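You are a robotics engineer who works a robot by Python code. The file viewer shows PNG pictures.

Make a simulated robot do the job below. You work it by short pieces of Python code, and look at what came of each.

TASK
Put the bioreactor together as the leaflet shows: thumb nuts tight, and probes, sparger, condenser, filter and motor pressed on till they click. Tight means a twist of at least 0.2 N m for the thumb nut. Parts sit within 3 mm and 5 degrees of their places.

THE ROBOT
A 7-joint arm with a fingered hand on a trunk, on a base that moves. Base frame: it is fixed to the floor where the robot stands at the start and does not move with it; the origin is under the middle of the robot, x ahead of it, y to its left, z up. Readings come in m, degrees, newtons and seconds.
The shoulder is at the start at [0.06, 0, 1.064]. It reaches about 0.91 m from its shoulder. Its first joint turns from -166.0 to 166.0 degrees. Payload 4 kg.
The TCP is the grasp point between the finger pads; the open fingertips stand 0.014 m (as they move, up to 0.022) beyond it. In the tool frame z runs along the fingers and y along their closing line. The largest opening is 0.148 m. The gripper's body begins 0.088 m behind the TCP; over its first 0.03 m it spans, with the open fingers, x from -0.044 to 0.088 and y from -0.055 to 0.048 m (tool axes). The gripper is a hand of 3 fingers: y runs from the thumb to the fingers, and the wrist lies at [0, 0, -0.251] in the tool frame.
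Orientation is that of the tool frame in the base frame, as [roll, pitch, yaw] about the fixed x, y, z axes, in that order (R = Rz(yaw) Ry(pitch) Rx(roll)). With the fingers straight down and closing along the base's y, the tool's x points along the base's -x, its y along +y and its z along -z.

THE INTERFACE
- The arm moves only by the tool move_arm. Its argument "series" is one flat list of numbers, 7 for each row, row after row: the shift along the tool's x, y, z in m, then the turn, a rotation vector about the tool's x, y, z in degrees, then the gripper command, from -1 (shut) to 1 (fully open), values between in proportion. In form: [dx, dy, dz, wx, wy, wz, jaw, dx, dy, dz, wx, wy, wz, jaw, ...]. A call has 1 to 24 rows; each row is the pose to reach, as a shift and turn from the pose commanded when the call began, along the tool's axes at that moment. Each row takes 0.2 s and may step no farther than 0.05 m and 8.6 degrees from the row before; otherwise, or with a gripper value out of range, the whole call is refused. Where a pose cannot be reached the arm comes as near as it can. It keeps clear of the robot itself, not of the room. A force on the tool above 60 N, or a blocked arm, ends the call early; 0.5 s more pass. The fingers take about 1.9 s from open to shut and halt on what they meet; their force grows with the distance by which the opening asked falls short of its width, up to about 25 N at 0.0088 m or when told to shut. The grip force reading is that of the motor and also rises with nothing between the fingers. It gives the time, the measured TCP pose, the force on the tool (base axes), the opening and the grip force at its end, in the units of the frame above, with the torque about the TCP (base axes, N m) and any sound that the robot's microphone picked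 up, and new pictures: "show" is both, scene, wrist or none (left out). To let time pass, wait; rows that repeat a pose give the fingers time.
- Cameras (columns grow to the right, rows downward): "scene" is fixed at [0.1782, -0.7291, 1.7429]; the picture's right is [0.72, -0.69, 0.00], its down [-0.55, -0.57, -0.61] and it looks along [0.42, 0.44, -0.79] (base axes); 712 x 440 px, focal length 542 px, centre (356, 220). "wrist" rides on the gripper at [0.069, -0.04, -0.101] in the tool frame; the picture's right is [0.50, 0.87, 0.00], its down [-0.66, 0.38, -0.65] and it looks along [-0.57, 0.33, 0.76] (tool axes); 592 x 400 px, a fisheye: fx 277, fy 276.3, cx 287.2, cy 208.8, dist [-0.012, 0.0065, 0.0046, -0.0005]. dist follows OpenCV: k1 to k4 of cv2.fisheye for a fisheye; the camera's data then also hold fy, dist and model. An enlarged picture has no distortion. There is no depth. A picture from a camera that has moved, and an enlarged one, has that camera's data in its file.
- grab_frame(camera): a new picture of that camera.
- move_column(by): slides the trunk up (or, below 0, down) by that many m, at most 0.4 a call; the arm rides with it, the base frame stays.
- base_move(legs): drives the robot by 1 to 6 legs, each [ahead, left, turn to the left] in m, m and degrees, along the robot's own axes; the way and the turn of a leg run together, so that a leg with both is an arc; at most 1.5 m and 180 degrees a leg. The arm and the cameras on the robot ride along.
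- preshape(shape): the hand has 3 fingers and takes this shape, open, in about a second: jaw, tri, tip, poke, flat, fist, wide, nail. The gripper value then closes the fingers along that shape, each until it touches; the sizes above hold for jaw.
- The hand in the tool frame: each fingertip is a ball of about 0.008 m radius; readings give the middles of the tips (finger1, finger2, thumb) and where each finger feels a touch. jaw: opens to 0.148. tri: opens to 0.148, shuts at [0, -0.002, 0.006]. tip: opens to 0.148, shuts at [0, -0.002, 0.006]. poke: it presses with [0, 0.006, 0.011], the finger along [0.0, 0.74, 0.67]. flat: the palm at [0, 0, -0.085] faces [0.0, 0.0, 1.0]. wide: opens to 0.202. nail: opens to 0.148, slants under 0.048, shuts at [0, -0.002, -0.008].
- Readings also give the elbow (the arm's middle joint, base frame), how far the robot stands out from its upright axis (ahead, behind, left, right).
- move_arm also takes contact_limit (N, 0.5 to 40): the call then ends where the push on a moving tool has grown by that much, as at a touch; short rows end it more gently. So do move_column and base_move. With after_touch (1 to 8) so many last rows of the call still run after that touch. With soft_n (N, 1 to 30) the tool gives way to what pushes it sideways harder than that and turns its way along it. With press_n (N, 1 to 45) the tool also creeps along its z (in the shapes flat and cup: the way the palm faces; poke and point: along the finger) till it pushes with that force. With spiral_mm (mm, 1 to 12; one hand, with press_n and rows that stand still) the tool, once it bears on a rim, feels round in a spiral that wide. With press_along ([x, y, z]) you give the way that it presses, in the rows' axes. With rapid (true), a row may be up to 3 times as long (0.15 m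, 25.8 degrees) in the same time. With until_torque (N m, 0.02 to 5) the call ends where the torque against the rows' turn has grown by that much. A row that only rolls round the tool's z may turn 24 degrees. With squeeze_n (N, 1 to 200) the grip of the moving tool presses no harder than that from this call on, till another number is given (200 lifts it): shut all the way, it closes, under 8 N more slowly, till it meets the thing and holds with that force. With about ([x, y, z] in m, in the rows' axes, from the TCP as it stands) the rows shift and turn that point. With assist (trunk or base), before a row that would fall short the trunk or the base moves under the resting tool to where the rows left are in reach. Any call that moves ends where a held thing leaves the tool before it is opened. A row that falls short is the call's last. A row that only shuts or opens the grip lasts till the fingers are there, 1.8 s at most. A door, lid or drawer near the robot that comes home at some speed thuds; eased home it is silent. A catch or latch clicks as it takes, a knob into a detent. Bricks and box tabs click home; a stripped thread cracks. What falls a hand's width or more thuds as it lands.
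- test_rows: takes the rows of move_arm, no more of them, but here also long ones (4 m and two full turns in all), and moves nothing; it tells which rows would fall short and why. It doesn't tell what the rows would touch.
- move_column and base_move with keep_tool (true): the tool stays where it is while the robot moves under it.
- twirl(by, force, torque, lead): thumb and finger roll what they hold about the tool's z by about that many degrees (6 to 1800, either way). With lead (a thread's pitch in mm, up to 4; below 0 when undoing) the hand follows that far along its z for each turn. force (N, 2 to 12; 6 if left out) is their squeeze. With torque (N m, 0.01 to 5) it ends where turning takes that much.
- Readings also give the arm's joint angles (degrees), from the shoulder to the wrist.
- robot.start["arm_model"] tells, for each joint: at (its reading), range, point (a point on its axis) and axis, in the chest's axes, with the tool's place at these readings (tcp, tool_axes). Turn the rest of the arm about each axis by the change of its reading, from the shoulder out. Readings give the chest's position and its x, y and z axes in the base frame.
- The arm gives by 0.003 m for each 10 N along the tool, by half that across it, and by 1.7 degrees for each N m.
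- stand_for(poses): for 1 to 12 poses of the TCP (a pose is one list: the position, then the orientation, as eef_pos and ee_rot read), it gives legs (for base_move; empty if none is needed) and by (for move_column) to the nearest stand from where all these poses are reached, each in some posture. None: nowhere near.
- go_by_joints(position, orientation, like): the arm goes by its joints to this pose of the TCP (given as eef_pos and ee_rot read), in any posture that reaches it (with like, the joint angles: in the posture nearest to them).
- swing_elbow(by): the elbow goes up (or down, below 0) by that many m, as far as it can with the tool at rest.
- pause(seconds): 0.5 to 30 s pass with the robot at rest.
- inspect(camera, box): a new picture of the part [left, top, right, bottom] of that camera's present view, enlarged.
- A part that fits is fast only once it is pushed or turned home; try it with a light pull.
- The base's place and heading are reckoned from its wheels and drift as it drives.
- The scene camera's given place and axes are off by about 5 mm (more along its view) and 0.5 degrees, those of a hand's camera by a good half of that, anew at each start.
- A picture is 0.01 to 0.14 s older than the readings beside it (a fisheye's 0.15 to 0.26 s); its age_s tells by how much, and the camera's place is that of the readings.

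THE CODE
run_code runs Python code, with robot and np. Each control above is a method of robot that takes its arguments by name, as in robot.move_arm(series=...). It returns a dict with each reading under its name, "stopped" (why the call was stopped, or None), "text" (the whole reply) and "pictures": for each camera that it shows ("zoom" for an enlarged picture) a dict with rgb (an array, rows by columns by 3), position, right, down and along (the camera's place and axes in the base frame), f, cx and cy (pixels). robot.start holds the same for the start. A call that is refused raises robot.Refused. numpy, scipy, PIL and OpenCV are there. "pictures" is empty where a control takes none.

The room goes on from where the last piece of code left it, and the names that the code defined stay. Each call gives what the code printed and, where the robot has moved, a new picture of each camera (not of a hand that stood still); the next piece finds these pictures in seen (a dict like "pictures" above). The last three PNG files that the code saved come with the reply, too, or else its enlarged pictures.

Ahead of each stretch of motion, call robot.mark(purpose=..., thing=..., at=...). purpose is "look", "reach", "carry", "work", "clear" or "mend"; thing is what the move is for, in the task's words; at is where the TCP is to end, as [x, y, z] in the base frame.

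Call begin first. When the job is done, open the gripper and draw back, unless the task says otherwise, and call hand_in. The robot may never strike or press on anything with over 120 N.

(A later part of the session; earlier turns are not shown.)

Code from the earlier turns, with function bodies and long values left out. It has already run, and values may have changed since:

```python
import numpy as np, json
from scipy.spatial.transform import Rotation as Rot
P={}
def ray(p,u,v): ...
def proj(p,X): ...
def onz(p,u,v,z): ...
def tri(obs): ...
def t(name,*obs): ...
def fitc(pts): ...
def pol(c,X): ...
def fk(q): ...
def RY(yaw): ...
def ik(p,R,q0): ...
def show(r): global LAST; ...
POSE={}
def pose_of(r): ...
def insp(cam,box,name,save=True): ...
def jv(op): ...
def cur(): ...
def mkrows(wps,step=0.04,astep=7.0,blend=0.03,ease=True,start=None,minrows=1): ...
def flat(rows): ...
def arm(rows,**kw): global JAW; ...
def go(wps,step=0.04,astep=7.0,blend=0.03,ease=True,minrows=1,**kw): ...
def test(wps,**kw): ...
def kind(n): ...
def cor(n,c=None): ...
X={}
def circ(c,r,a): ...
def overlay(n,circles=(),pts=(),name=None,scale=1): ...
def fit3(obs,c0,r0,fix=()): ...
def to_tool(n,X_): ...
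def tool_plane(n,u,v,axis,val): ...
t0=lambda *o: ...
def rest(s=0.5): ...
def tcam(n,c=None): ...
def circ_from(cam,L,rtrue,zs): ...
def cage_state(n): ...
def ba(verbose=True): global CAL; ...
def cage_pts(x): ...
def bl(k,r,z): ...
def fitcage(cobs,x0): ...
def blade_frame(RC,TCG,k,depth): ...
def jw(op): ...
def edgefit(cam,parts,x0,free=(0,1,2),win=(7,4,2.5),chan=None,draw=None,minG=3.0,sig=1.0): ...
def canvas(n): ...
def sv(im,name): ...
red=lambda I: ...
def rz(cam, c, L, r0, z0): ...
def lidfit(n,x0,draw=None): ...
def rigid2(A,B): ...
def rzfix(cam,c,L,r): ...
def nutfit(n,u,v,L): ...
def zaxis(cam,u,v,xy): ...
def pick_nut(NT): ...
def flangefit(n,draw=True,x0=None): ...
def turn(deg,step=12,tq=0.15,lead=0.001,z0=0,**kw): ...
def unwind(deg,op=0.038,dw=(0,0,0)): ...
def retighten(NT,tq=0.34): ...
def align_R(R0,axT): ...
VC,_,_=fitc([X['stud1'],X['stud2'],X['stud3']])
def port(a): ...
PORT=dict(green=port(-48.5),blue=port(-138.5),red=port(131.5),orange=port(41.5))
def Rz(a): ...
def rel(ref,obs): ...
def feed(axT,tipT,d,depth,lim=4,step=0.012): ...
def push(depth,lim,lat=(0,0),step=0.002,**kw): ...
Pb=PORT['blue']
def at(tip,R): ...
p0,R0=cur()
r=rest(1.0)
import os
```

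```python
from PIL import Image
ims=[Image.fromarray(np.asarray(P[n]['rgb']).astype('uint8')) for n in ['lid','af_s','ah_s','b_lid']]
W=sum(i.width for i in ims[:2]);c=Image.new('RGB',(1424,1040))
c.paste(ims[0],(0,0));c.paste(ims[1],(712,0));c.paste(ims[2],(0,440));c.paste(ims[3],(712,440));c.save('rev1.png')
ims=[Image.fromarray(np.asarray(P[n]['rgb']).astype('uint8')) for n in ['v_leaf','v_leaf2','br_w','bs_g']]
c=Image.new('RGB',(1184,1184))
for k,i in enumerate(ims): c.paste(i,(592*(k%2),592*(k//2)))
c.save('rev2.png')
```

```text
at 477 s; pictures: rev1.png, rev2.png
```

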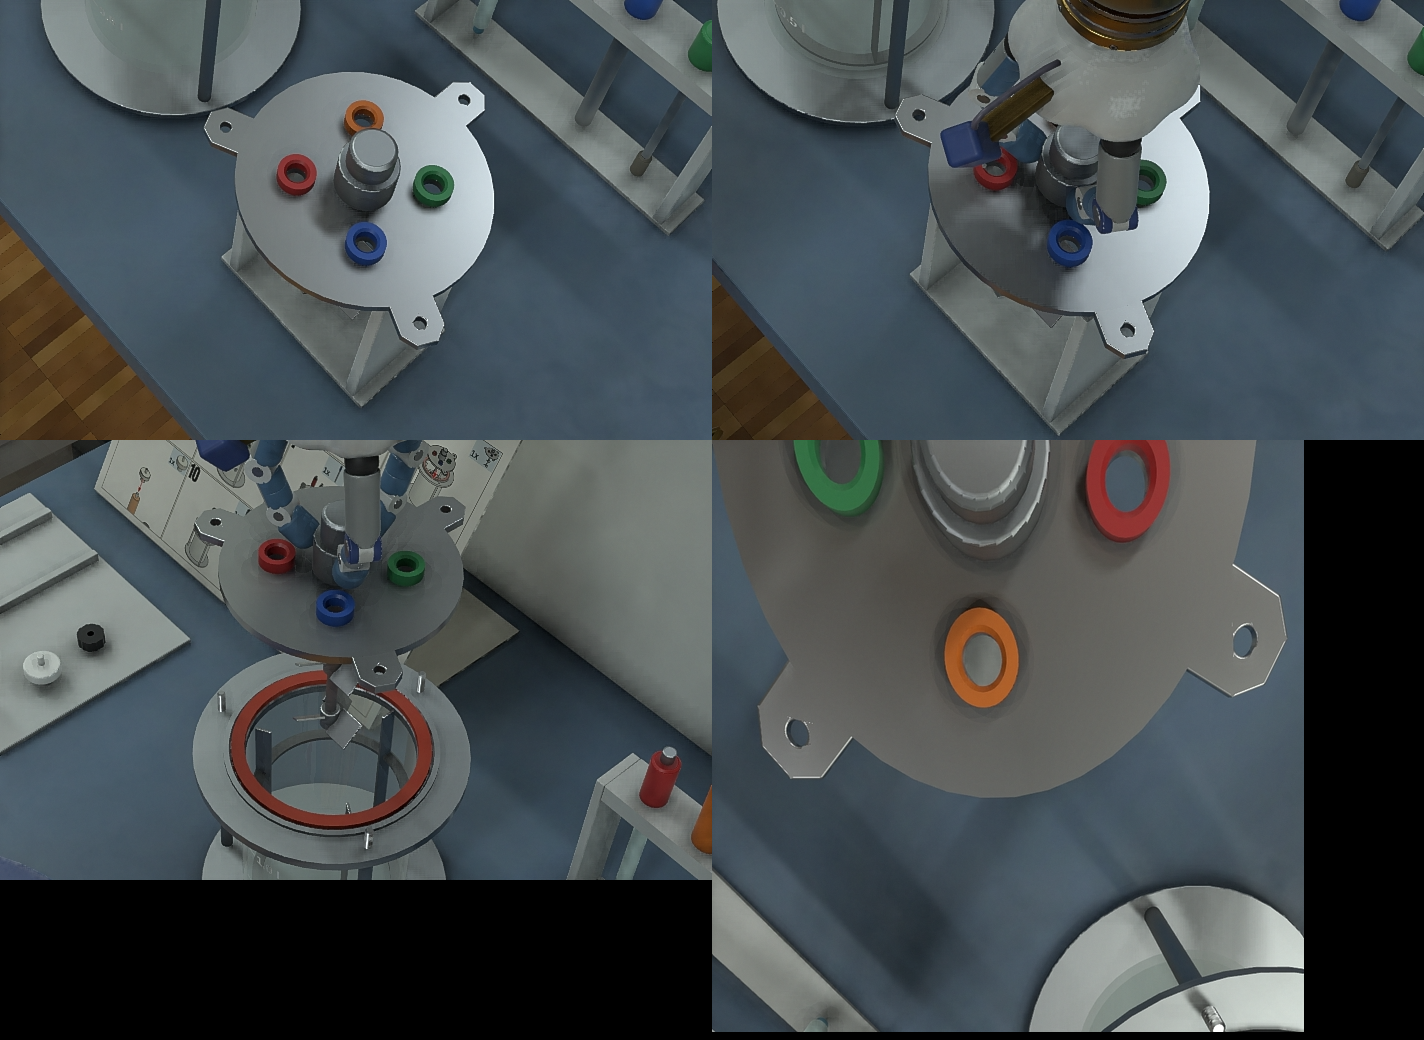

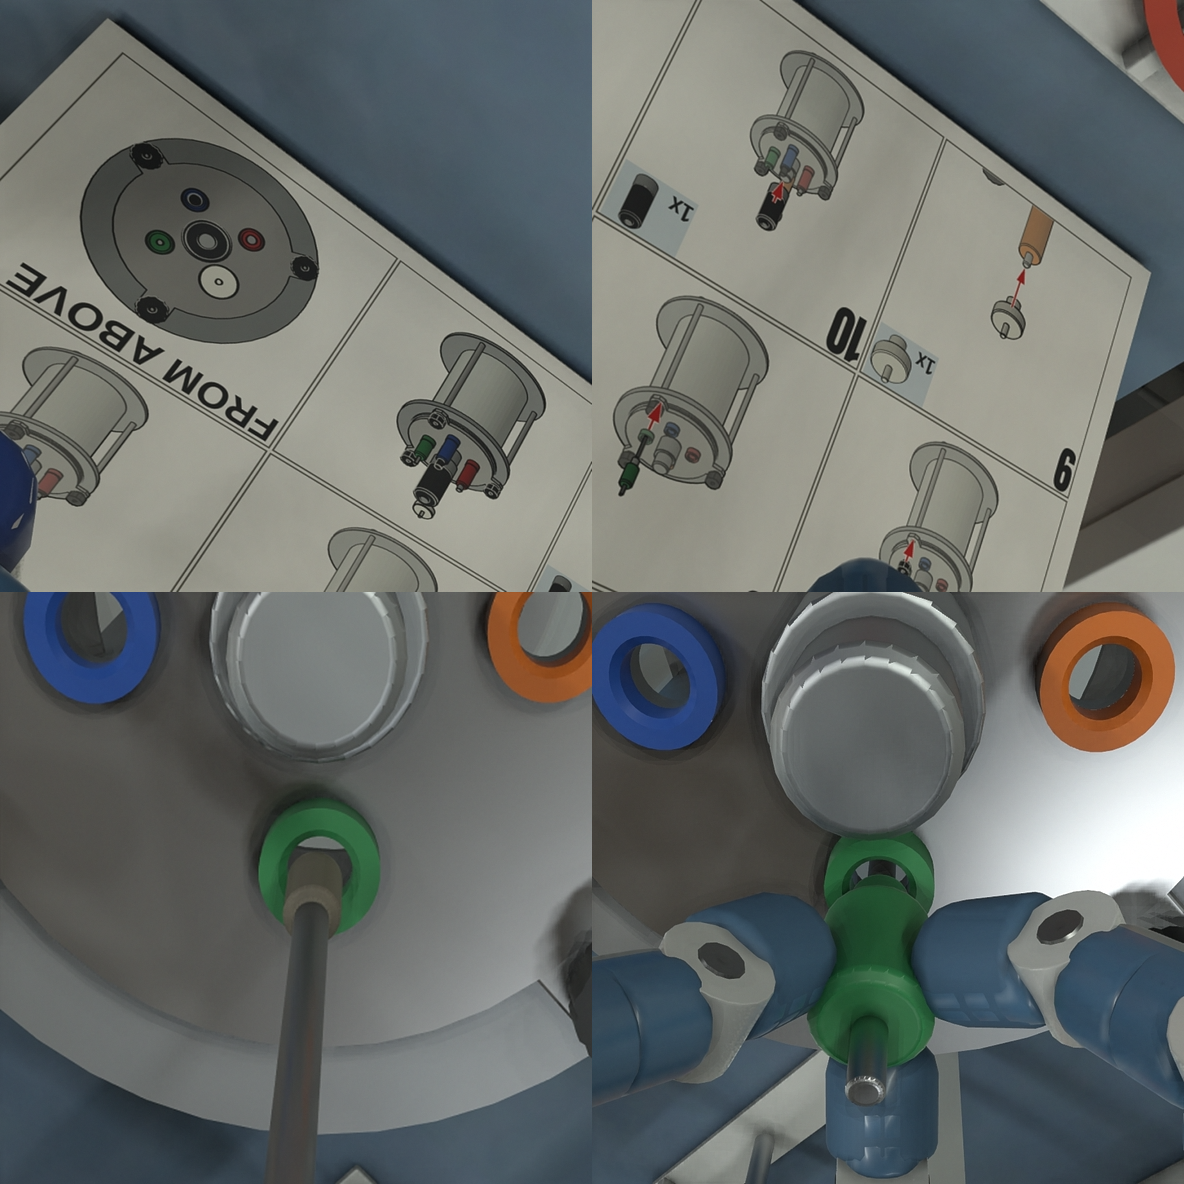

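```python
c=cor('ah_s');pp,RR=POSE['ah_s'];print(pp)
im=Image.fromarray(np.asarray(P['ah_s']['rgb']).astype('uint8')).crop((270,200,420,330)).resize((900,780),Image.LANCZOS);im.save('rev3.png')
for uv in [(330,275),(330,226)]: print(zaxis(c,*uv,pp[:2]))
print('blue port',zaxis(c,335,163,pp[:2]+PORT['blue'][:2]-np.array(VC[:2])))
p0,R0=cur()
top=onz(tcam('b_j_w2'),286,423,-0.0223);pt=onz(tcam('b_j_w'),287.5,228,p0[2]-0.9755);print(top.round(4),pt.round(4))
a=(pt-top)/np.linalg.norm(pt-top);print('axis world',(R0@a).round(4))
cs=cor('b_j_s');b=onz(cs,322.5,350,0.9755);print(b.round(4))
print(proj(cs,[b+[0,0,z] for z in (0,0.03,0.06,0.1,0.115)]).round(1))
g=onz(cs,467.5,250,0.9755);print(g.round(4),proj(cs,[g+[0,0,z] for z in (0,0.03,0.045)]).round(1))
```

```text
[ 0.6523 -0.301   1.1635]
(np.float64(0.9938), 0.5)
(np.float64(1.0444), 2.3)
blue port (np.float64(1.1438), 0.4)
[-0.0011 -0.0012 -0.0223] [0.0015 0.0006 0.1091]
axis world [ 0.0009 -0.005  -1.    ]
[ 0.6226 -0.3305  0.9755]
[[322.5 350. ]
 [326.5 283.8]
 [330.6 214.2]
 [336.5 115.6]
 [338.8  76.8]]
[ 0.6795 -0.3332  0.9755] [[467.5 250. ]
 [474.9 182.9]
 [478.7 148.1]]
at 477 s; pictures: rev3.png
```

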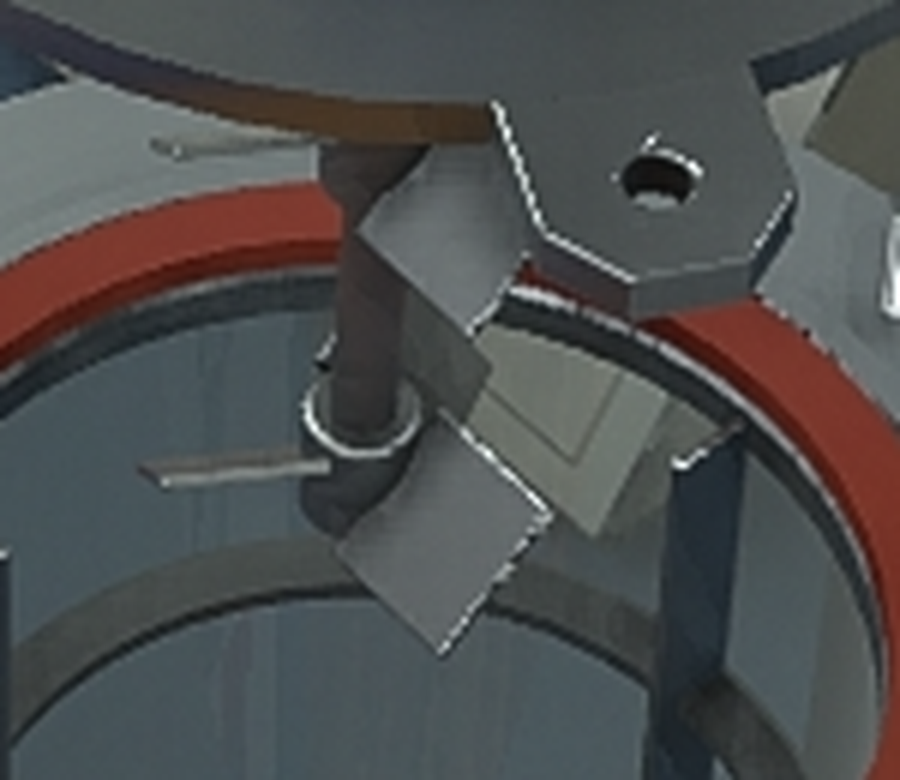

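```python
def twistrows(ptW,seq,j=-1):
    """seq: (drop, twist deg about the world vertical through ptW, [dx,dy])"""
    p0,R0=cur();rows=[]
    for s in seq:
        Q=Rz(s[1]);lat=np.r_[s[2],0] if len(s)>2 else 0
        p=ptW+Q@(p0-ptW)-[0,0,s[0]]+lat
        rows.append(list(R0.T@(p-p0))+list(Rot.from_matrix(R0.T@Q@R0).as_rotvec(degrees=True))+[j])
    return rows
p0,R0=cur();ptW=p0+R0@pt
robot.mark(purpose='work',thing='blue probe',at=[Pb[0],Pb[1],1.008])
r=arm(twistrows(ptW,[(0.001,2),(0.002,4),(0.003,6),(0.004,8),(0.004,8),(0.004,8)]))
```

```text
{'time_s': 478.3, 'eef_pos': [0.6229, -0.3292, 1.082], 'ee_rot': [-179.2, 1.5, 131.4], 'wrist_force': [0.4, -0.2, 2.6], 'moment': [0.05, -0.03, -0.02], 'opening': 0.0183, 'grip_force': 18.0} stopped: None
mean force: [0.45, 0.5, 2.97] | fingertips: [[0.011, 0.0074, 0.0055], [-0.0123, 0.0079, 0.0048], [0.0003, -0.0157, 0.0046]] | touch: [[0.0074, 0.004, 0.0052], [-0.0104, 0.0044, 0.0055], [-0.0011, -0.0113, 0.0049]]
at 478 s; pictures: scene, wrist
```

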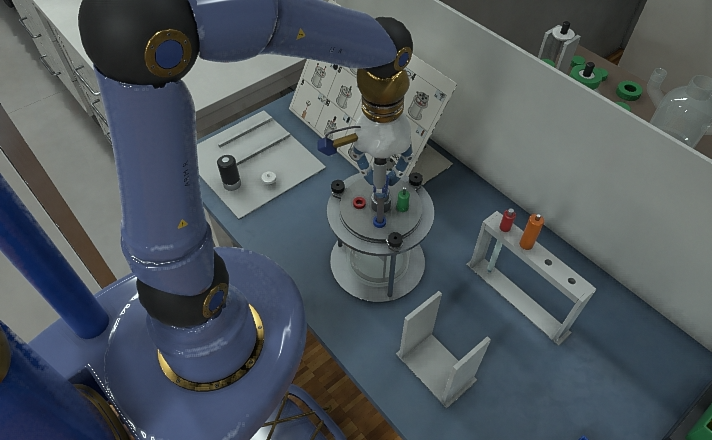

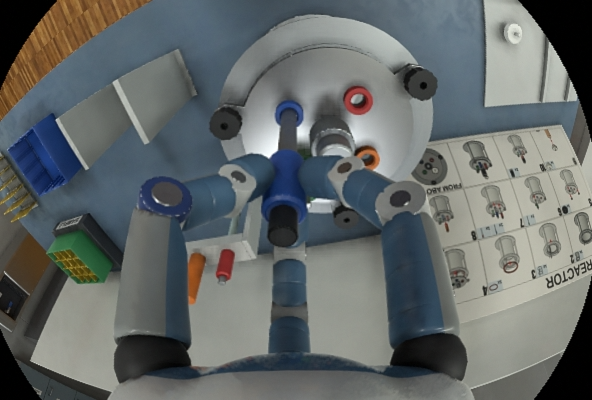

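```python
p0,R0=cur();ptW=p0+R0@pt
r=arm(twistrows(ptW,[(0.002,-2),(0.004,-4),(0.006,-6),(0.008,-8),(0.011,-8),(0.014,-8)]),contact_limit=10)
```

```text
{'time_s': 480.0, 'eef_pos': [0.6247, -0.3274, 1.0699], 'ee_rot': [-179.1, 1.6, 123.2], 'wrist_force': [-0.8, -0.1, 6.1], 'moment': [0.01, -0.01, 0.02], 'opening': 0.0186, 'grip_force': 18.1} stopped: None
fingertips: [[0.0118, 0.0074, 0.0046], [-0.0123, 0.0079, 0.0048], [0.0003, -0.0157, 0.0046]] | touch: [[0.0082, 0.0052, 0.005], [-0.0091, 0.0051, 0.0038], [-0.0013, -0.0119, 0.0048]]
at 480 s; pictures: scene, wrist
```

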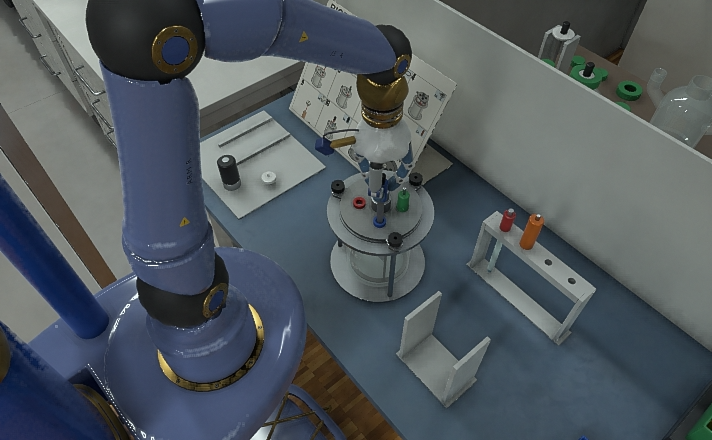

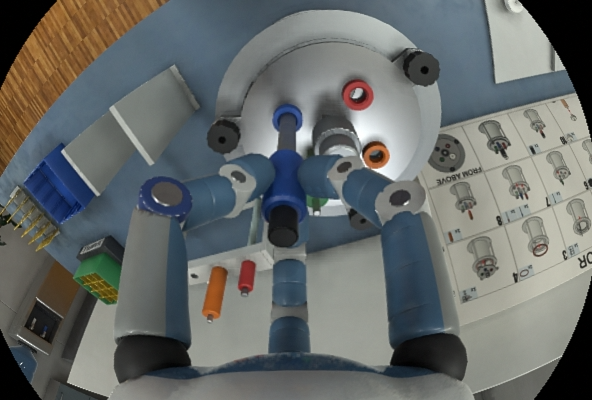

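```python
insp('wrist',[255,90,325,160],'b_k_w')
insp('wrist',[255,190,315,250],'b_k_w2')
insp('scene',[355,165,415,235],'b_k_s')
```

```text
at 480 s; pictures: b_k_w.png, b_k_w2.png, b_k_s.png
```

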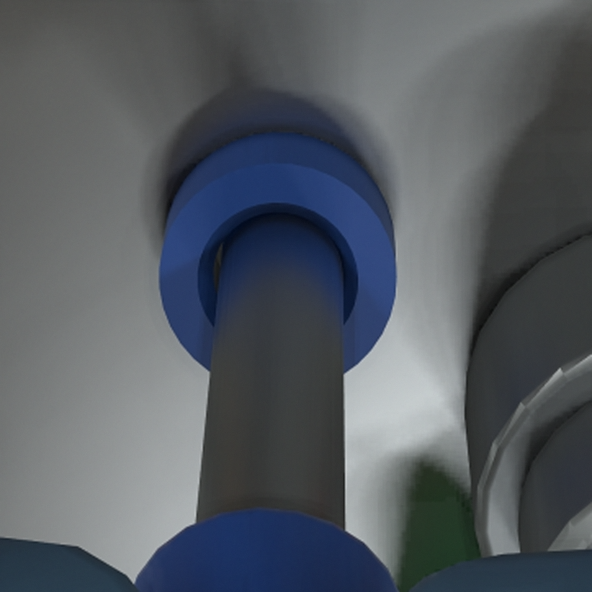

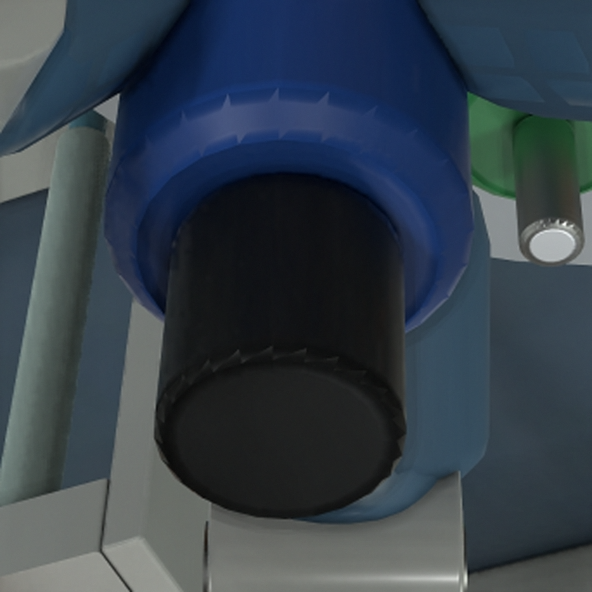

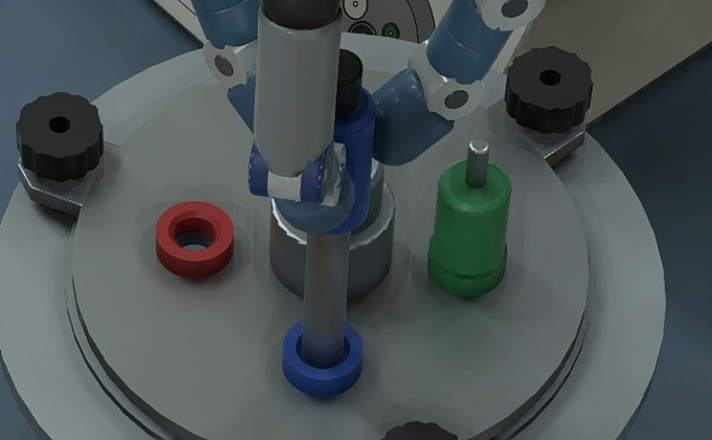

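```python
p0,R0=cur()
top=onz(tcam('b_k_w2'),281,438,-0.023);pt=onz(tcam('b_k_w'),278,278,p0[2]-0.9755)
a=(pt-top)/np.linalg.norm(pt-top);aw=R0@a;print('axis world',aw.round(4))
ptW=p0+R0@pt
lat=aw[:2]*(p0[2]-0.9755);print(lat)
D=p0[2]-1.022
r=arm(twistrows(ptW,[(0.004,0,lat*0.5)]+[(D*k/6,0,lat*0.9) for k in range(1,7)]),contact_limit=10)
```

```text
axis world [-0.0088 -0.0063 -0.9999]
[-0.0008 -0.0006]
{'time_s': 482.5, 'eef_pos': [0.6226, -0.3292, 1.0233], 'ee_rot': [-179.3, 1.7, 123.3], 'wrist_force': [2.1, 1.4, 7.1], 'moment': [0.04, -0.06, 0.03], 'opening': 0.0186, 'grip_force': 17.7} stopped: None
fingertips: [[0.0111, 0.007, 0.0049], [-0.0123, 0.0079, 0.0048], [0.0003, -0.0157, 0.0046]] | touch: [[0.0082, 0.0043, 0.0042], [-0.0108, 0.005, 0.0047], [-0.0011, -0.0124, 0.0051]]
at 483 s; pictures: scene, wrist
```

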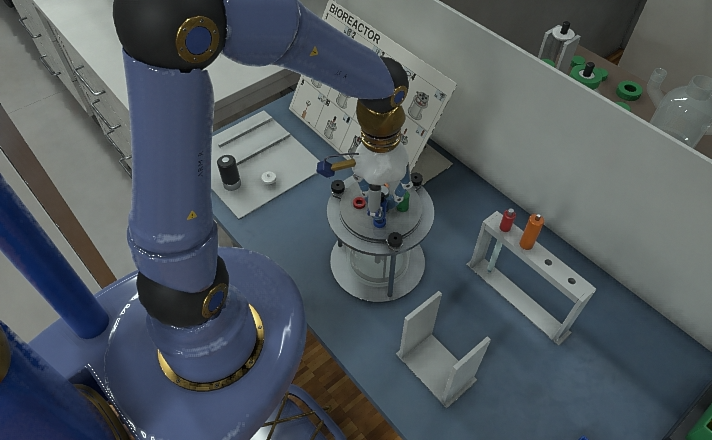

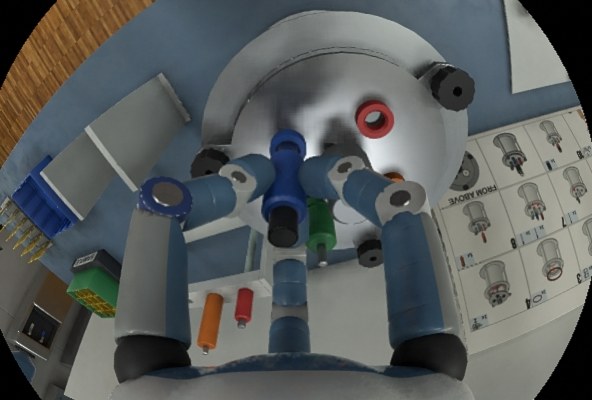

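```python
r=push(0.028,20,lat=(0.0005,0.0003),squeeze_n=200)
insp('scene',[350,180,415,240],'b_l_s')
```

```text
{'time_s': 485.5, 'eef_pos': [0.6229, -0.3279, 1.0082], 'ee_rot': [-179.1, 1.6, 123.1], 'wrist_force': [-1.2, 0.8, 3.9], 'moment': [-0.03, 0.06, -0.06], 'opening': 0.0187, 'grip_force': 25.1} stopped: stopped in row 12: the force on the tool changed by as much as was asked; the commanded pose now lies on the row's line, as far along as the tool got
fingertips: [[0.0113, 0.0062, 0.0034], [-0.0122, 0.009, 0.0052], [0.0003, -0.0157, 0.0046]] | touch: [[0.0071, 0.0038, 0.0042], [-0.0089, 0.0056, 0.005], [-0.0012, -0.0118, 0.0049]] | heard: snap | stopped in row 12: the force on the tool changed by as much as was asked; the commanded pose now lies on the row's line, as far along as the tool got
at 486 s; pictures: scene, wrist, b_l_s.png
```

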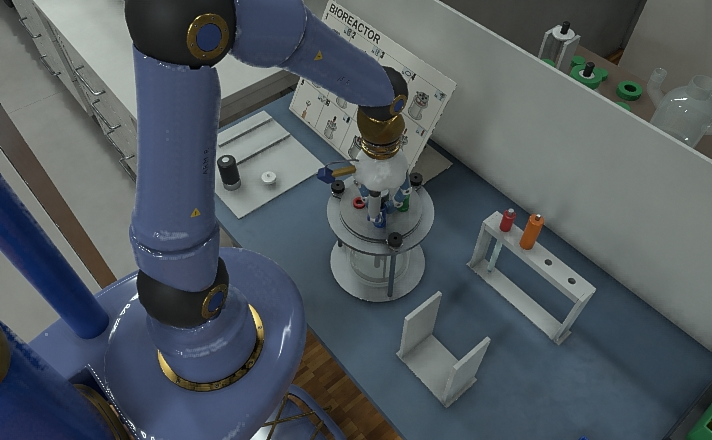

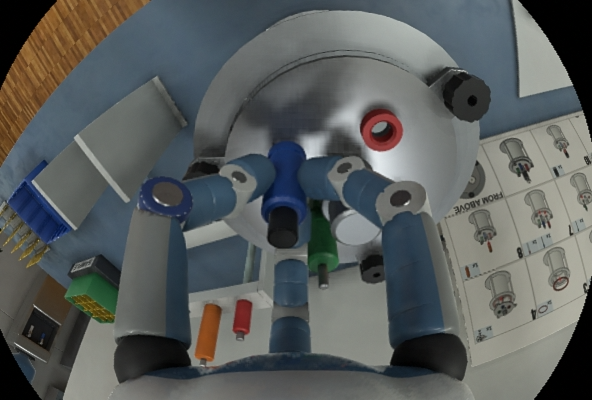

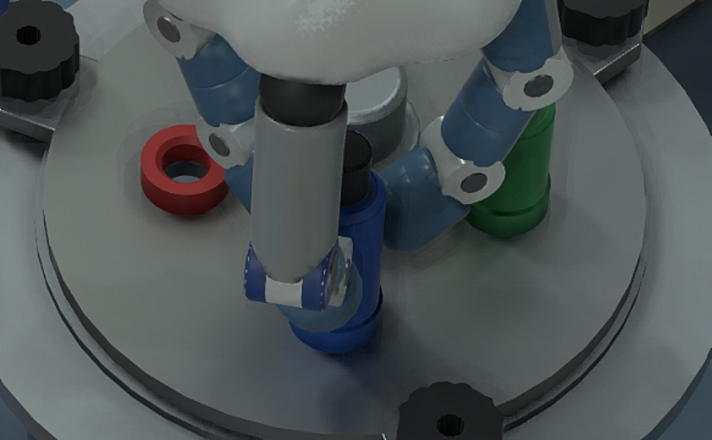

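```python
p0,R0=cur()
rows=[list(R0.T@np.array([0,0,z]))+[0,0,0,-1] for z in (0.002,0.004,0.004,0.004)]
r=arm(rows)
```

```text
{'time_s': 486.4, 'eef_pos': [0.6231, -0.3274, 1.0076], 'ee_rot': [-179.0, 1.6, 123.1], 'wrist_force': [-0.7, -1.4, -5.4], 'moment': [-0.04, 0.01, -0.02], 'opening': 0.019, 'grip_force': 25.3} stopped: None
mean force: [-0.03, -0.21, -5.13] | fingertips: [[0.0113, 0.0062, 0.0034], [-0.0122, 0.009, 0.0052], [0.0003, -0.0157, 0.0046]] | touch: [[0.0073, 0.0041, 0.0048], [-0.009, 0.005, 0.0048], [-0.0006, -0.0123, 0.0054]]
at 486 s; pictures: scene, wrist
```

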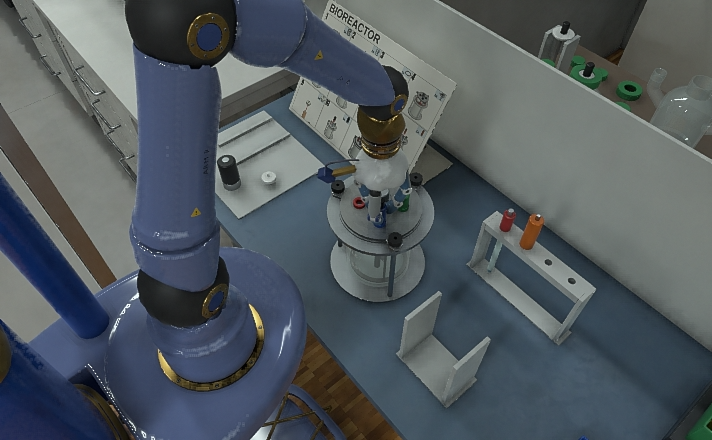

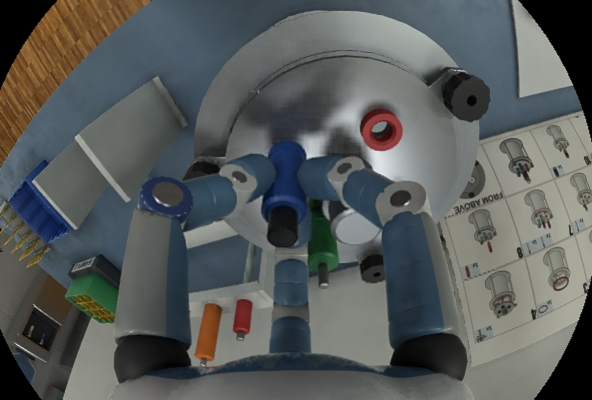

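```python
p0,R0=cur()
robot.mark(purpose='clear',thing='blue probe',at=[p0[0],p0[1],1.07])
r=arm([[0,0,0.0012,0,0,0,jv(0.036)]])
p0,R0=cur()
Rd=X['red']
wps=[([p0[0],p0[1],1.072],None,None),([Rd[0],Rd[1],1.066],116.6,jv(0.04)),([Rd[0],Rd[1],1.014],116.6,None)]
robot.mark(purpose='reach',thing='red probe',at=[Rd[0],Rd[1],0.971])
r=go(wps,blend=0.022)
rest()
insp('wrist',[215,60,365,210],'r_h_w')
insp('scene',[470,180,580,290],'r_h_s')
for n in ['r_h_w','r_h_s']:
    c=cor(n);print(n,proj(c,[Rd,[Rd[0],Rd[1],0.977],[Rd[0],Rd[1],0.939],[Rd[0],Rd[1],0.787]]).round(1))
```

```text
{'time_s': 487.1, 'eef_pos': [0.6236, -0.3289, 1.0095], 'ee_rot': [-179.1, 1.6, 123.1], 'wrist_force': [-0.7, -1.1, 0.1], 'moment': [-0.02, -0.01, -0.02], 'opening': 0.0218, 'grip_force': 0.1} stopped: None
fingertips: [[0.0125, 0.0086, 0.0056], [-0.0146, 0.0098, 0.0069], [-0.0003, -0.0186, 0.005]] | touch: [[0.0078, 0.0038, 0.005], [-0.0095, 0.006, 0.0057], [-0.0016, -0.0128, 0.0047]]
{'time_s': 489.9, 'eef_pos': [0.8035, -0.4797, 1.0131], 'ee_rot': [-180.0, 0.1, 116.9], 'wrist_force': [0.6, 0.1, 0.9], 'moment': [-0.02, 0.0, -0.02], 'opening': 0.0397, 'grip_force': 0.0} stopped: None
fingertips: [[0.0248, 0.0138, 0.0058], [-0.0249, 0.0142, 0.0059], [0.0006, -0.0284, 0.0057]]
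{'time_s': 490.4, 'eef_pos': [0.8038, -0.4797, 1.0126], 'ee_rot': [-180.0, 0.1, 116.9], 'wrist_force': [-0.7, -0.5, -1.0], 'moment': [0.01, -0.01, 0.0], 'opening': 0.0397, 'grip_force': 0.1} stopped: None
['fingertips: [[0.0248, 0.0138, 0.0058], [-0.0249, 0.0142, 0.0059], [0.0006, -0.0284, 0.0057]]']
r_h_w [[264.5 461.8]
 [265.7 421.3]
 [268.7 320.7]
 [275.  111.1]]
r_h_s [[300.8 122.3]
 [294.7 139.2]
 [276.2 190. ]
 [212.2 366.5]]
at 490 s; pictures: scene, wrist, r_h_w.png, r_h_s.png
```

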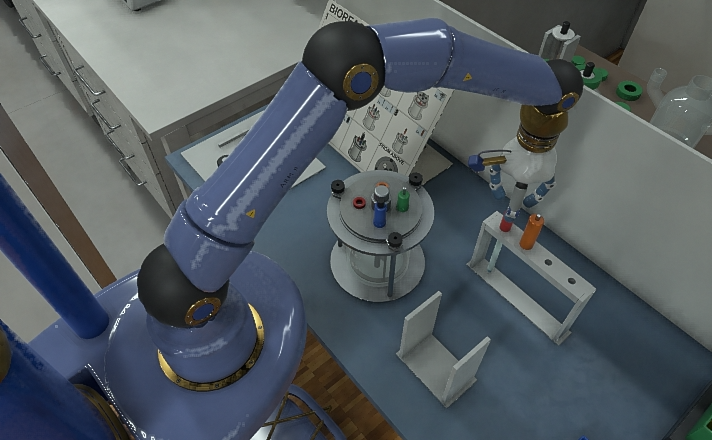

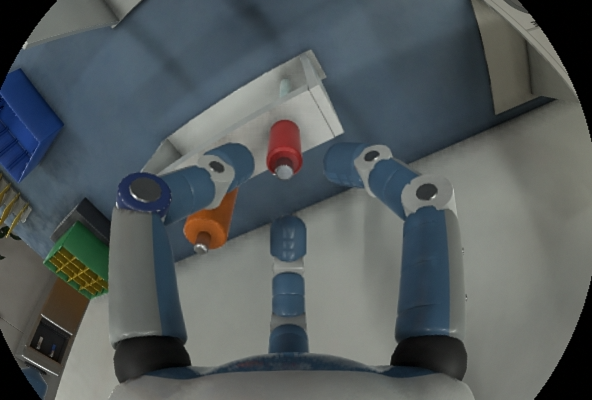

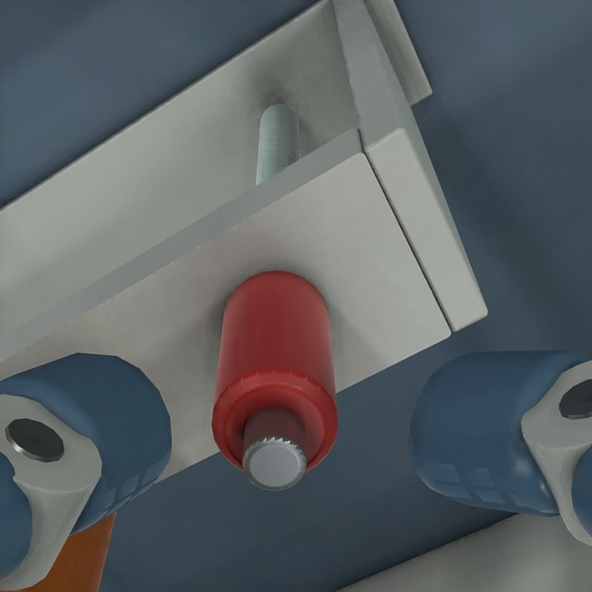

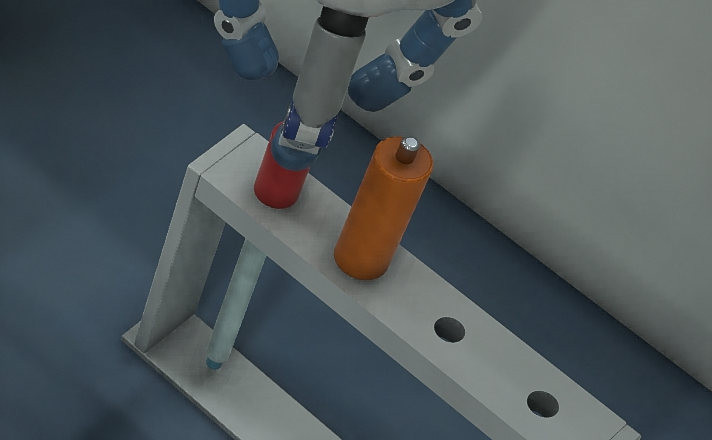

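```python
c=tcam('r_h_w');p0,R0=cur()
capT=onz(c,274.5,465,p0[2]-0.989);headT=onz(c,275.5,424,p0[2]-0.977)
print('cap',capT.round(4),'head',headT.round(4))
ctr=(capT+headT)/2-[0.0,-0.0005,0]
tgt=p0+R0@np.array([ctr[0],ctr[1],0]);tgt[2]=0.971
print(tgt)
r=go([(tgt,116.6,None)],step=0.02)
r=arm([[0,0,0,0,0,0,-1]],squeeze_n=18)
rest()
insp('wrist',[255,190,315,250],'r_g_w2')
insp('wrist',[265,70,315,120],'r_g_w3')
insp('scene',[470,180,580,290],'r_g_s')
```

```text
cap [-0.0005 -0.0017  0.0236] head [-0.0003 -0.0017  0.0356]
[ 0.8029 -0.4806  0.971 ]
{'time_s': 491.5, 'eef_pos': [0.8017, -0.4824, 0.9689], 'ee_rot': [-180.0, 0.0, 116.4], 'wrist_force': [0.0, -0.7, -0.4], 'moment': [0.02, 0.01, -0.02], 'opening': 0.0397, 'grip_force': 0.1} stopped: None
fingertips: [[0.0248, 0.0138, 0.0058], [-0.0249, 0.0142, 0.0059], [0.0006, -0.0284, 0.0057]]
{'time_s': 493.1, 'eef_pos': [0.8017, -0.4822, 0.9688], 'ee_rot': [-180.0, 0.0, 116.4], 'wrist_force': [0.4, 0.8, -0.3], 'moment': [0.01, 0.0, -0.01], 'opening': 0.0184, 'grip_force': 12.5} stopped: None
mean force: [-0.12, 0.06, 0.14] | fingertips: [[0.0121, 0.0078, 0.0056], [-0.0134, 0.0086, 0.0053], [-0.0005, -0.0167, 0.0053]] | touch: [[0.0084, 0.0045, 0.0047], [-0.0099, 0.0034, 0.0046], [-0.0006, -0.0117, 0.0048]]
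{'time_s': 493.6, 'eef_pos': [0.8017, -0.4822, 0.9689], 'ee_rot': [-180.0, 0.0, 116.4], 'wrist_force': [-0.2, 0.1, -1.2], 'moment': [-0.01, 0.0, -0.02], 'opening': 0.0185, 'grip_force': 13.4} stopped: None
['fingertips: [[0.0121, 0.0078, 0.0056], [-0.0134, 0.0086, 0.0053], [-0.0005, -0.0167, 0.0053]]', 'touch: [[0.0074, 0.0047, 0.0051], [-0.0102, 0.0038, 0.0046], [-0.0013, -0.0124, 0.0046]]']
at 494 s; pictures: scene, wrist, r_g_w2.png, r_g_w3.png, r_g_s.png
```

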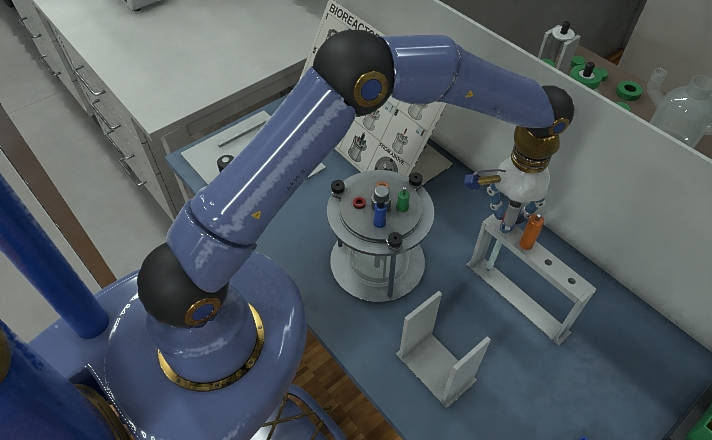

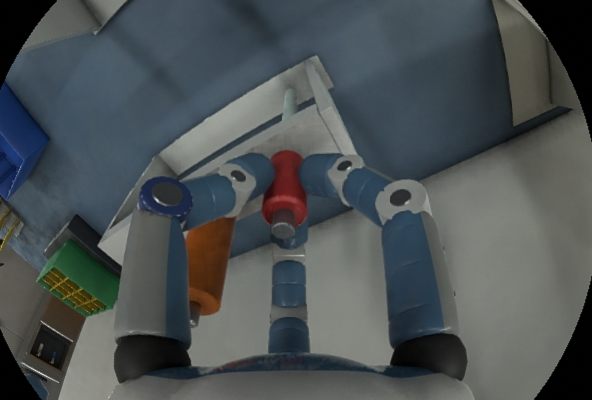

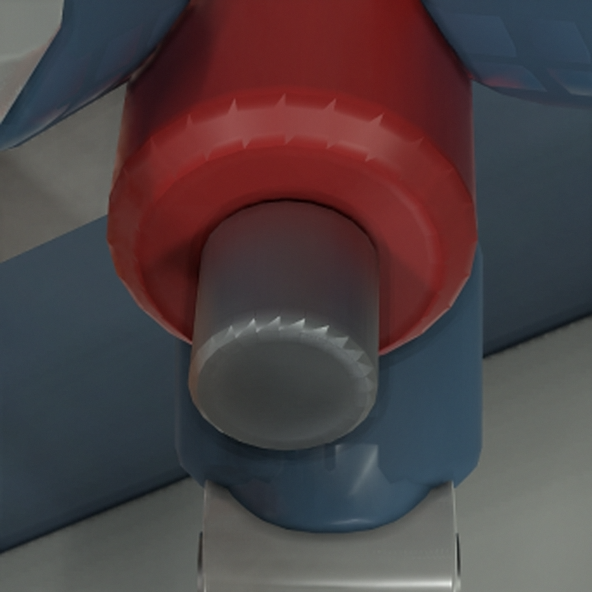

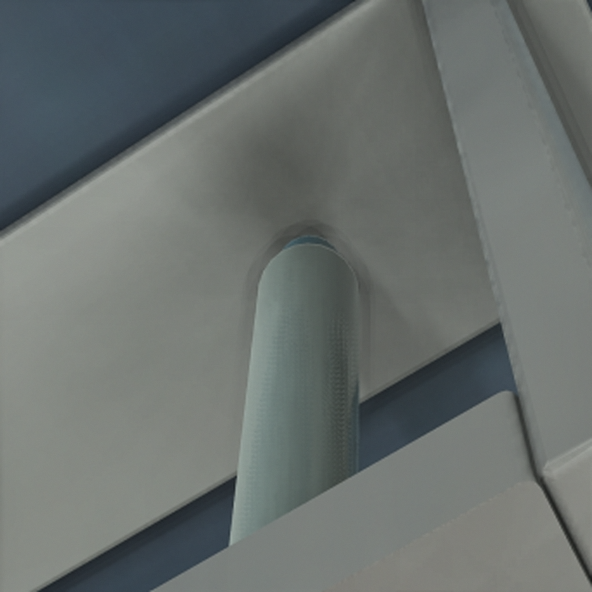

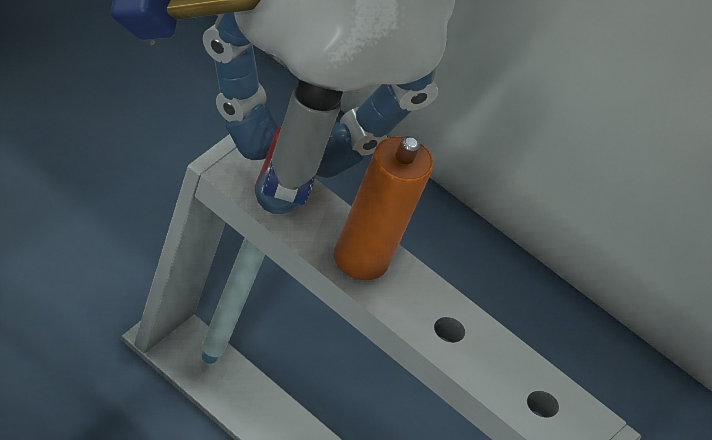

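```python
p0,R0=cur()
T,e=tri([(cor('r_g_w3'),308,292),(cor('r_g_s'),212,349)]);print(T.round(4),e,to_tool('r_g_w3',T).round(4))
T2,e=tri([(cor('r_g_w3'),309,272),(cor('r_g_s'),209.5,357)]);print(T2.round(4),e,to_tool('r_g_w3',T2).round(4))
print(zaxis(cor('r_h_s'),217,355,[0.8028,-0.4812]),zaxis(cor('r_h_s'),214.5,363,[0.8028,-0.4812]))
topT=onz(tcam('r_g_w2'),284,388,p0[2]-0.989)
for z in (0.794,0.798,0.802): print(z,onz(tcam('r_g_w3'),308,292,p0[2]-z).round(4))
print(topT.round(4))
```

```text
[ 0.8026 -0.4789  0.8002] [0.2, 0.2] [0.0026 0.0022 0.1687]
[ 0.8028 -0.4789  0.7923] [0.1, 0.1] [0.0025 0.0025 0.1766]
(np.float64(0.7974), 1.0) (np.float64(0.7899), 1.2)
0.794 [0.0022 0.0036 0.1749]
0.798 [0.0032 0.003  0.1709]
0.802 [0.0042 0.0023 0.1669]
[-0.0009 -0.0015 -0.0201]
at 494 s; pictures: none, as the robot has not moved
```

```python
endT=np.array([0.0028,0.0026,0.170]);axT=(endT-topT)/np.linalg.norm(endT-topT);tipT=endT+axT*0.011
R1=align_R(R0,axT)
hT=topT+axT*((p0[2]-0.935)-topT[2])/axT[2];hole=p0+R0@hT;print('hole',hole.round(4))
p1=hole-R1@hT
Pr=PORT['red']
robot.mark(purpose='carry',thing='red probe',at=[Pr[0],Pr[1],1.17])
rows=mkrows([(p1+[0,0,0.012],R1,None),(p1+[0,0,0.105],R1,None)],step=0.02,astep=1.5,blend=0.004)
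r=arm(rows)
insp('wrist',[255,80,325,160],'r_u_w')
```

```text
hole [ 0.8013 -0.4822  0.935 ]
{'time_s': 495.6, 'eef_pos': [0.8037, -0.4811, 1.0759], 'ee_rot': [-178.9, 0.9, 116.4], 'wrist_force': [0.1, 1.1, -0.7], 'moment': [-0.03, 0.01, -0.02], 'opening': 0.0181, 'grip_force': 17.9} stopped: None
fingertips: [[0.0121, 0.0078, 0.0056], [-0.0134, 0.0086, 0.0053], [0.0002, -0.0162, 0.005]] | touch: [[0.0076, 0.0046, 0.005], [-0.0099, 0.0048, 0.0046], [-0.0015, -0.0107, 0.0055]]
at 496 s; pictures: scene, wrist, r_u_w.png
```

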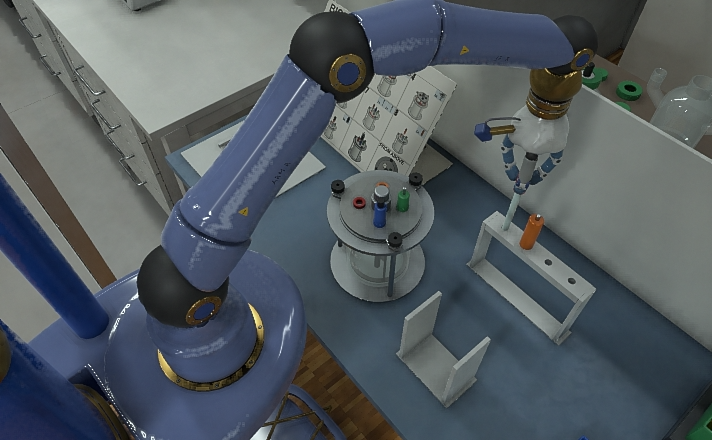

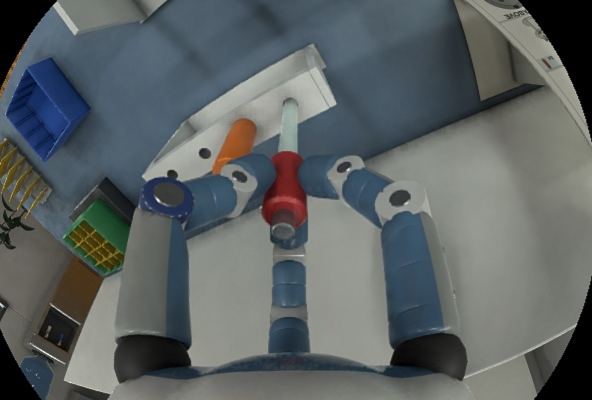

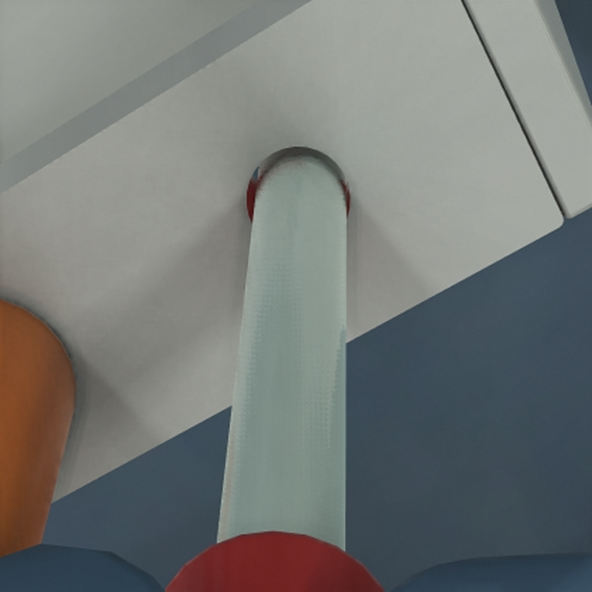

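```python
p0,R0=cur()
tip0=p0+R0@tipT;print(tip0)
Rr=align_R(RY(150.5),axT);Rm=align_R(RY(130),axT)
Pr=PORT['red']+[0.0003,-0.0008,0]
wps=[(p0+[0,0,0.99-tip0[2]],None,None),(at([0.735,-0.40,1.048],Rm),Rm,None),(at([Pr[0],Pr[1],1.048],Rr),Rr,None),(at([Pr[0],Pr[1],0.986],Rr),Rr,None)]
test(wps,step=0.03,blend=0.02)
r=go(wps,step=0.03,blend=0.02)
print(r['joint angles'])
rest()
insp('wrist',[245,55,335,145],'r_p_w')
insp('scene',[330,170,390,230],'r_p_s')
p0,R0=cur();print(p0+R0@tipT)
for n in ['r_p_w','r_p_s']:
    print(n,proj(cor(n),[Pr,p0+R0@tipT,p0+R0@endT]).round(1))
```

```text
[ 0.8031 -0.4812  0.8949]
17 every row is in reach
fingertips at the last pose, as now bent (base frame): [[0.618, -0.261, 1.162], [0.641, -0.273, 1.163], [0.617, -0.287, 1.163]]
{'time_s': 499.4, 'eef_pos': [0.624, -0.2742, 1.1663], 'ee_rot': [-178.6, 1.2, 150.6], 'wrist_force': [0.0, 0.0, 0.0], 'moment': [0.0, -0.01, 0.02], 'opening': 0.018, 'grip_force': 18.2} stopped: None
fingertips: [[0.0115, 0.0068, 0.0046], [-0.0134, 0.0086, 0.0053], [0.0002, -0.0162, 0.005]] | touch: [[0.0067, 0.0041, 0.0045], [-0.0105, 0.0051, 0.0053], [-0.0008, -0.0117, 0.0053]]
[-16.3, 0.0, -7.7, 108.3, -1.9, 71.6, -51.4]
{'time_s': 499.9, 'eef_pos': [0.6241, -0.2742, 1.166], 'ee_rot': [-178.7, 1.2, 150.5], 'wrist_force': [0.5, 0.4, -0.4], 'moment': [0.02, -0.01, 0.03], 'opening': 0.018, 'grip_force': 18.0} stopped: None
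['fingertips: [[0.0115, 0.0068, 0.0046], [-0.0134, 0.0086, 0.0053], [0.0002, -0.0162, 0.005]]', 'touch: [[0.0063, 0.0041, 0.0053], [-0.0113, 0.0046, 0.0043], [-0.0014, -0.0113, 0.006]]']
[ 0.6242 -0.2757  0.985 ]
r_p_w [[306.8 251.6]
 [294.  253.5]
 [292.7 272.7]]
r_p_s [[351.3 232.4]
 [350.8 217.9]
 [351.  189.2]]
at 500 s; pictures: scene, wrist, r_p_w.png, r_p_s.png
```

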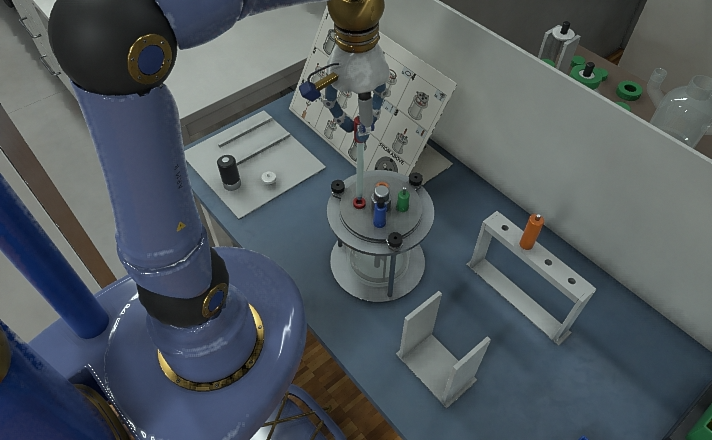

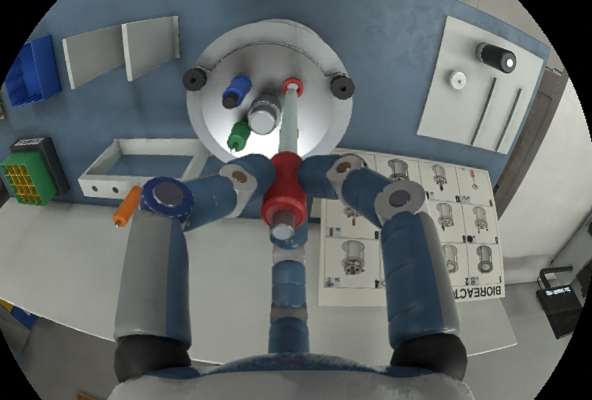

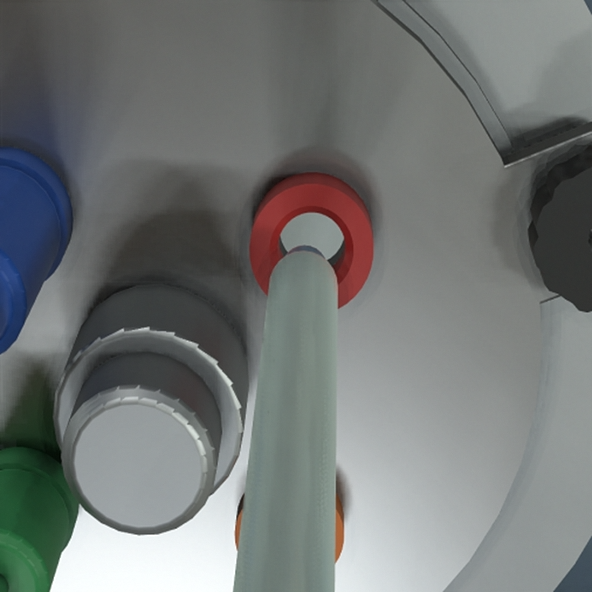

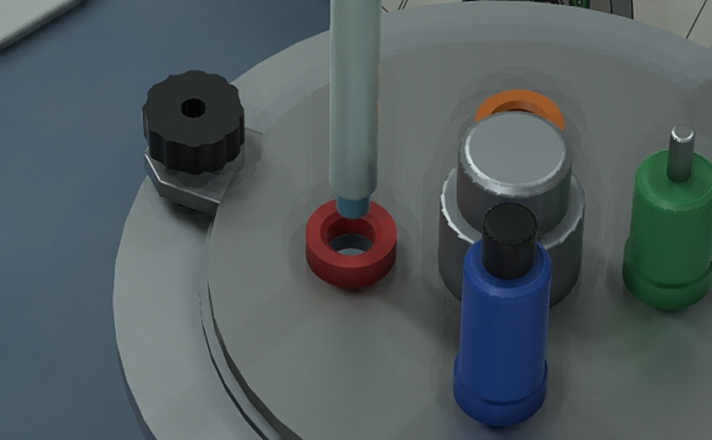

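```python
d,e=rel(Pr,[('r_p_w',(312,247),(303,284)),('r_p_s',(351,232),(353,181))]);print(d.round(4),e)
d2,e=rel(Pr,[('r_p_w',(312,247),(304,267)),('r_p_s',(351,232),(352.5,206))]);print(d2.round(4),e)
print(onz(tcam('r_p_w'),303,284,0.170).round(4),endT.round(4))
for n,uv in [('r_p_w',(312,247)),('r_p_s',(351,232))]: print(onz(cor(n),*uv,0.9755).round(4))
insp('wrist',[255,190,315,250],'r_p_w2')
```

```text
[-0.0002 -0.0011  0.021 ] [0.3, 0.3]
[-0.0002 -0.0011  0.0114] [0.4, 0.4]
[0.0027 0.0032 0.17  ] [0.0028 0.0026 0.17  ]
[ 0.6257 -0.2725  0.9755]
[ 0.6265 -0.2733  0.9755]
at 500 s; pictures: r_p_w2.png
```

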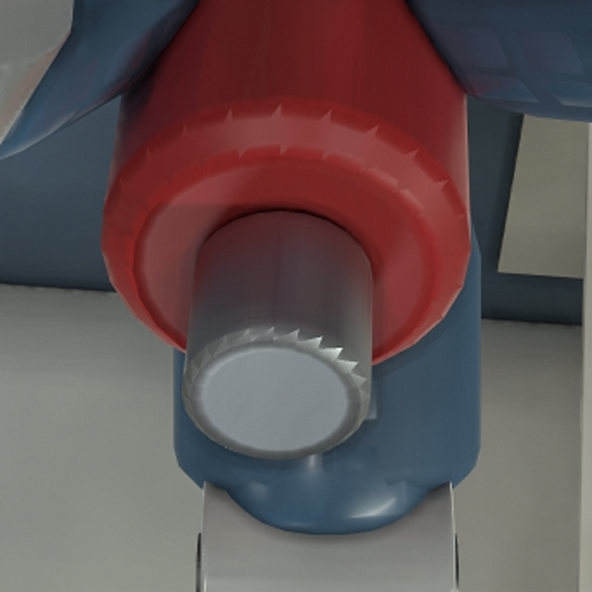

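```python
topT=onz(tcam('r_p_w2'),276.5,398,-0.0201);endT=onz(tcam('r_p_w'),303,284,0.170);axT=(endT-topT)/np.linalg.norm(endT-topT);tipT=endT+axT*0.011
print(topT.round(4))
robot.mark(purpose='carry',thing='red probe',at=[Pr[0],Pr[1],1.022])
r=feed(axT,endT,d,0.065,lim=3)
insp('wrist',[255,80,325,150],'r_f_w')
insp('wrist',[255,190,315,250],'r_f_w2')
insp('scene',[330,150,400,220],'r_f_s')
```

```text
[-0.0017 -0.0015 -0.0201]
{'time_s': 503.1, 'eef_pos': [0.6222, -0.2717, 1.1026], 'ee_rot': [-178.6, 1.1, 150.5], 'wrist_force': [-0.4, -0.1, -0.8], 'moment': [-0.01, -0.01, 0.02], 'opening': 0.0185, 'grip_force': 12.2} stopped: None
fingertips: [[0.0126, 0.0063, 0.0049], [-0.014, 0.0069, 0.0056], [-0.0004, -0.0181, 0.0053]] | touch: [[0.0077, 0.0046, 0.005], [-0.0114, 0.0037, 0.0054], [-0.0012, -0.0119, 0.0051]]
at 503 s; pictures: scene, wrist, r_f_w.png, r_f_w2.png, r_f_s.png
```

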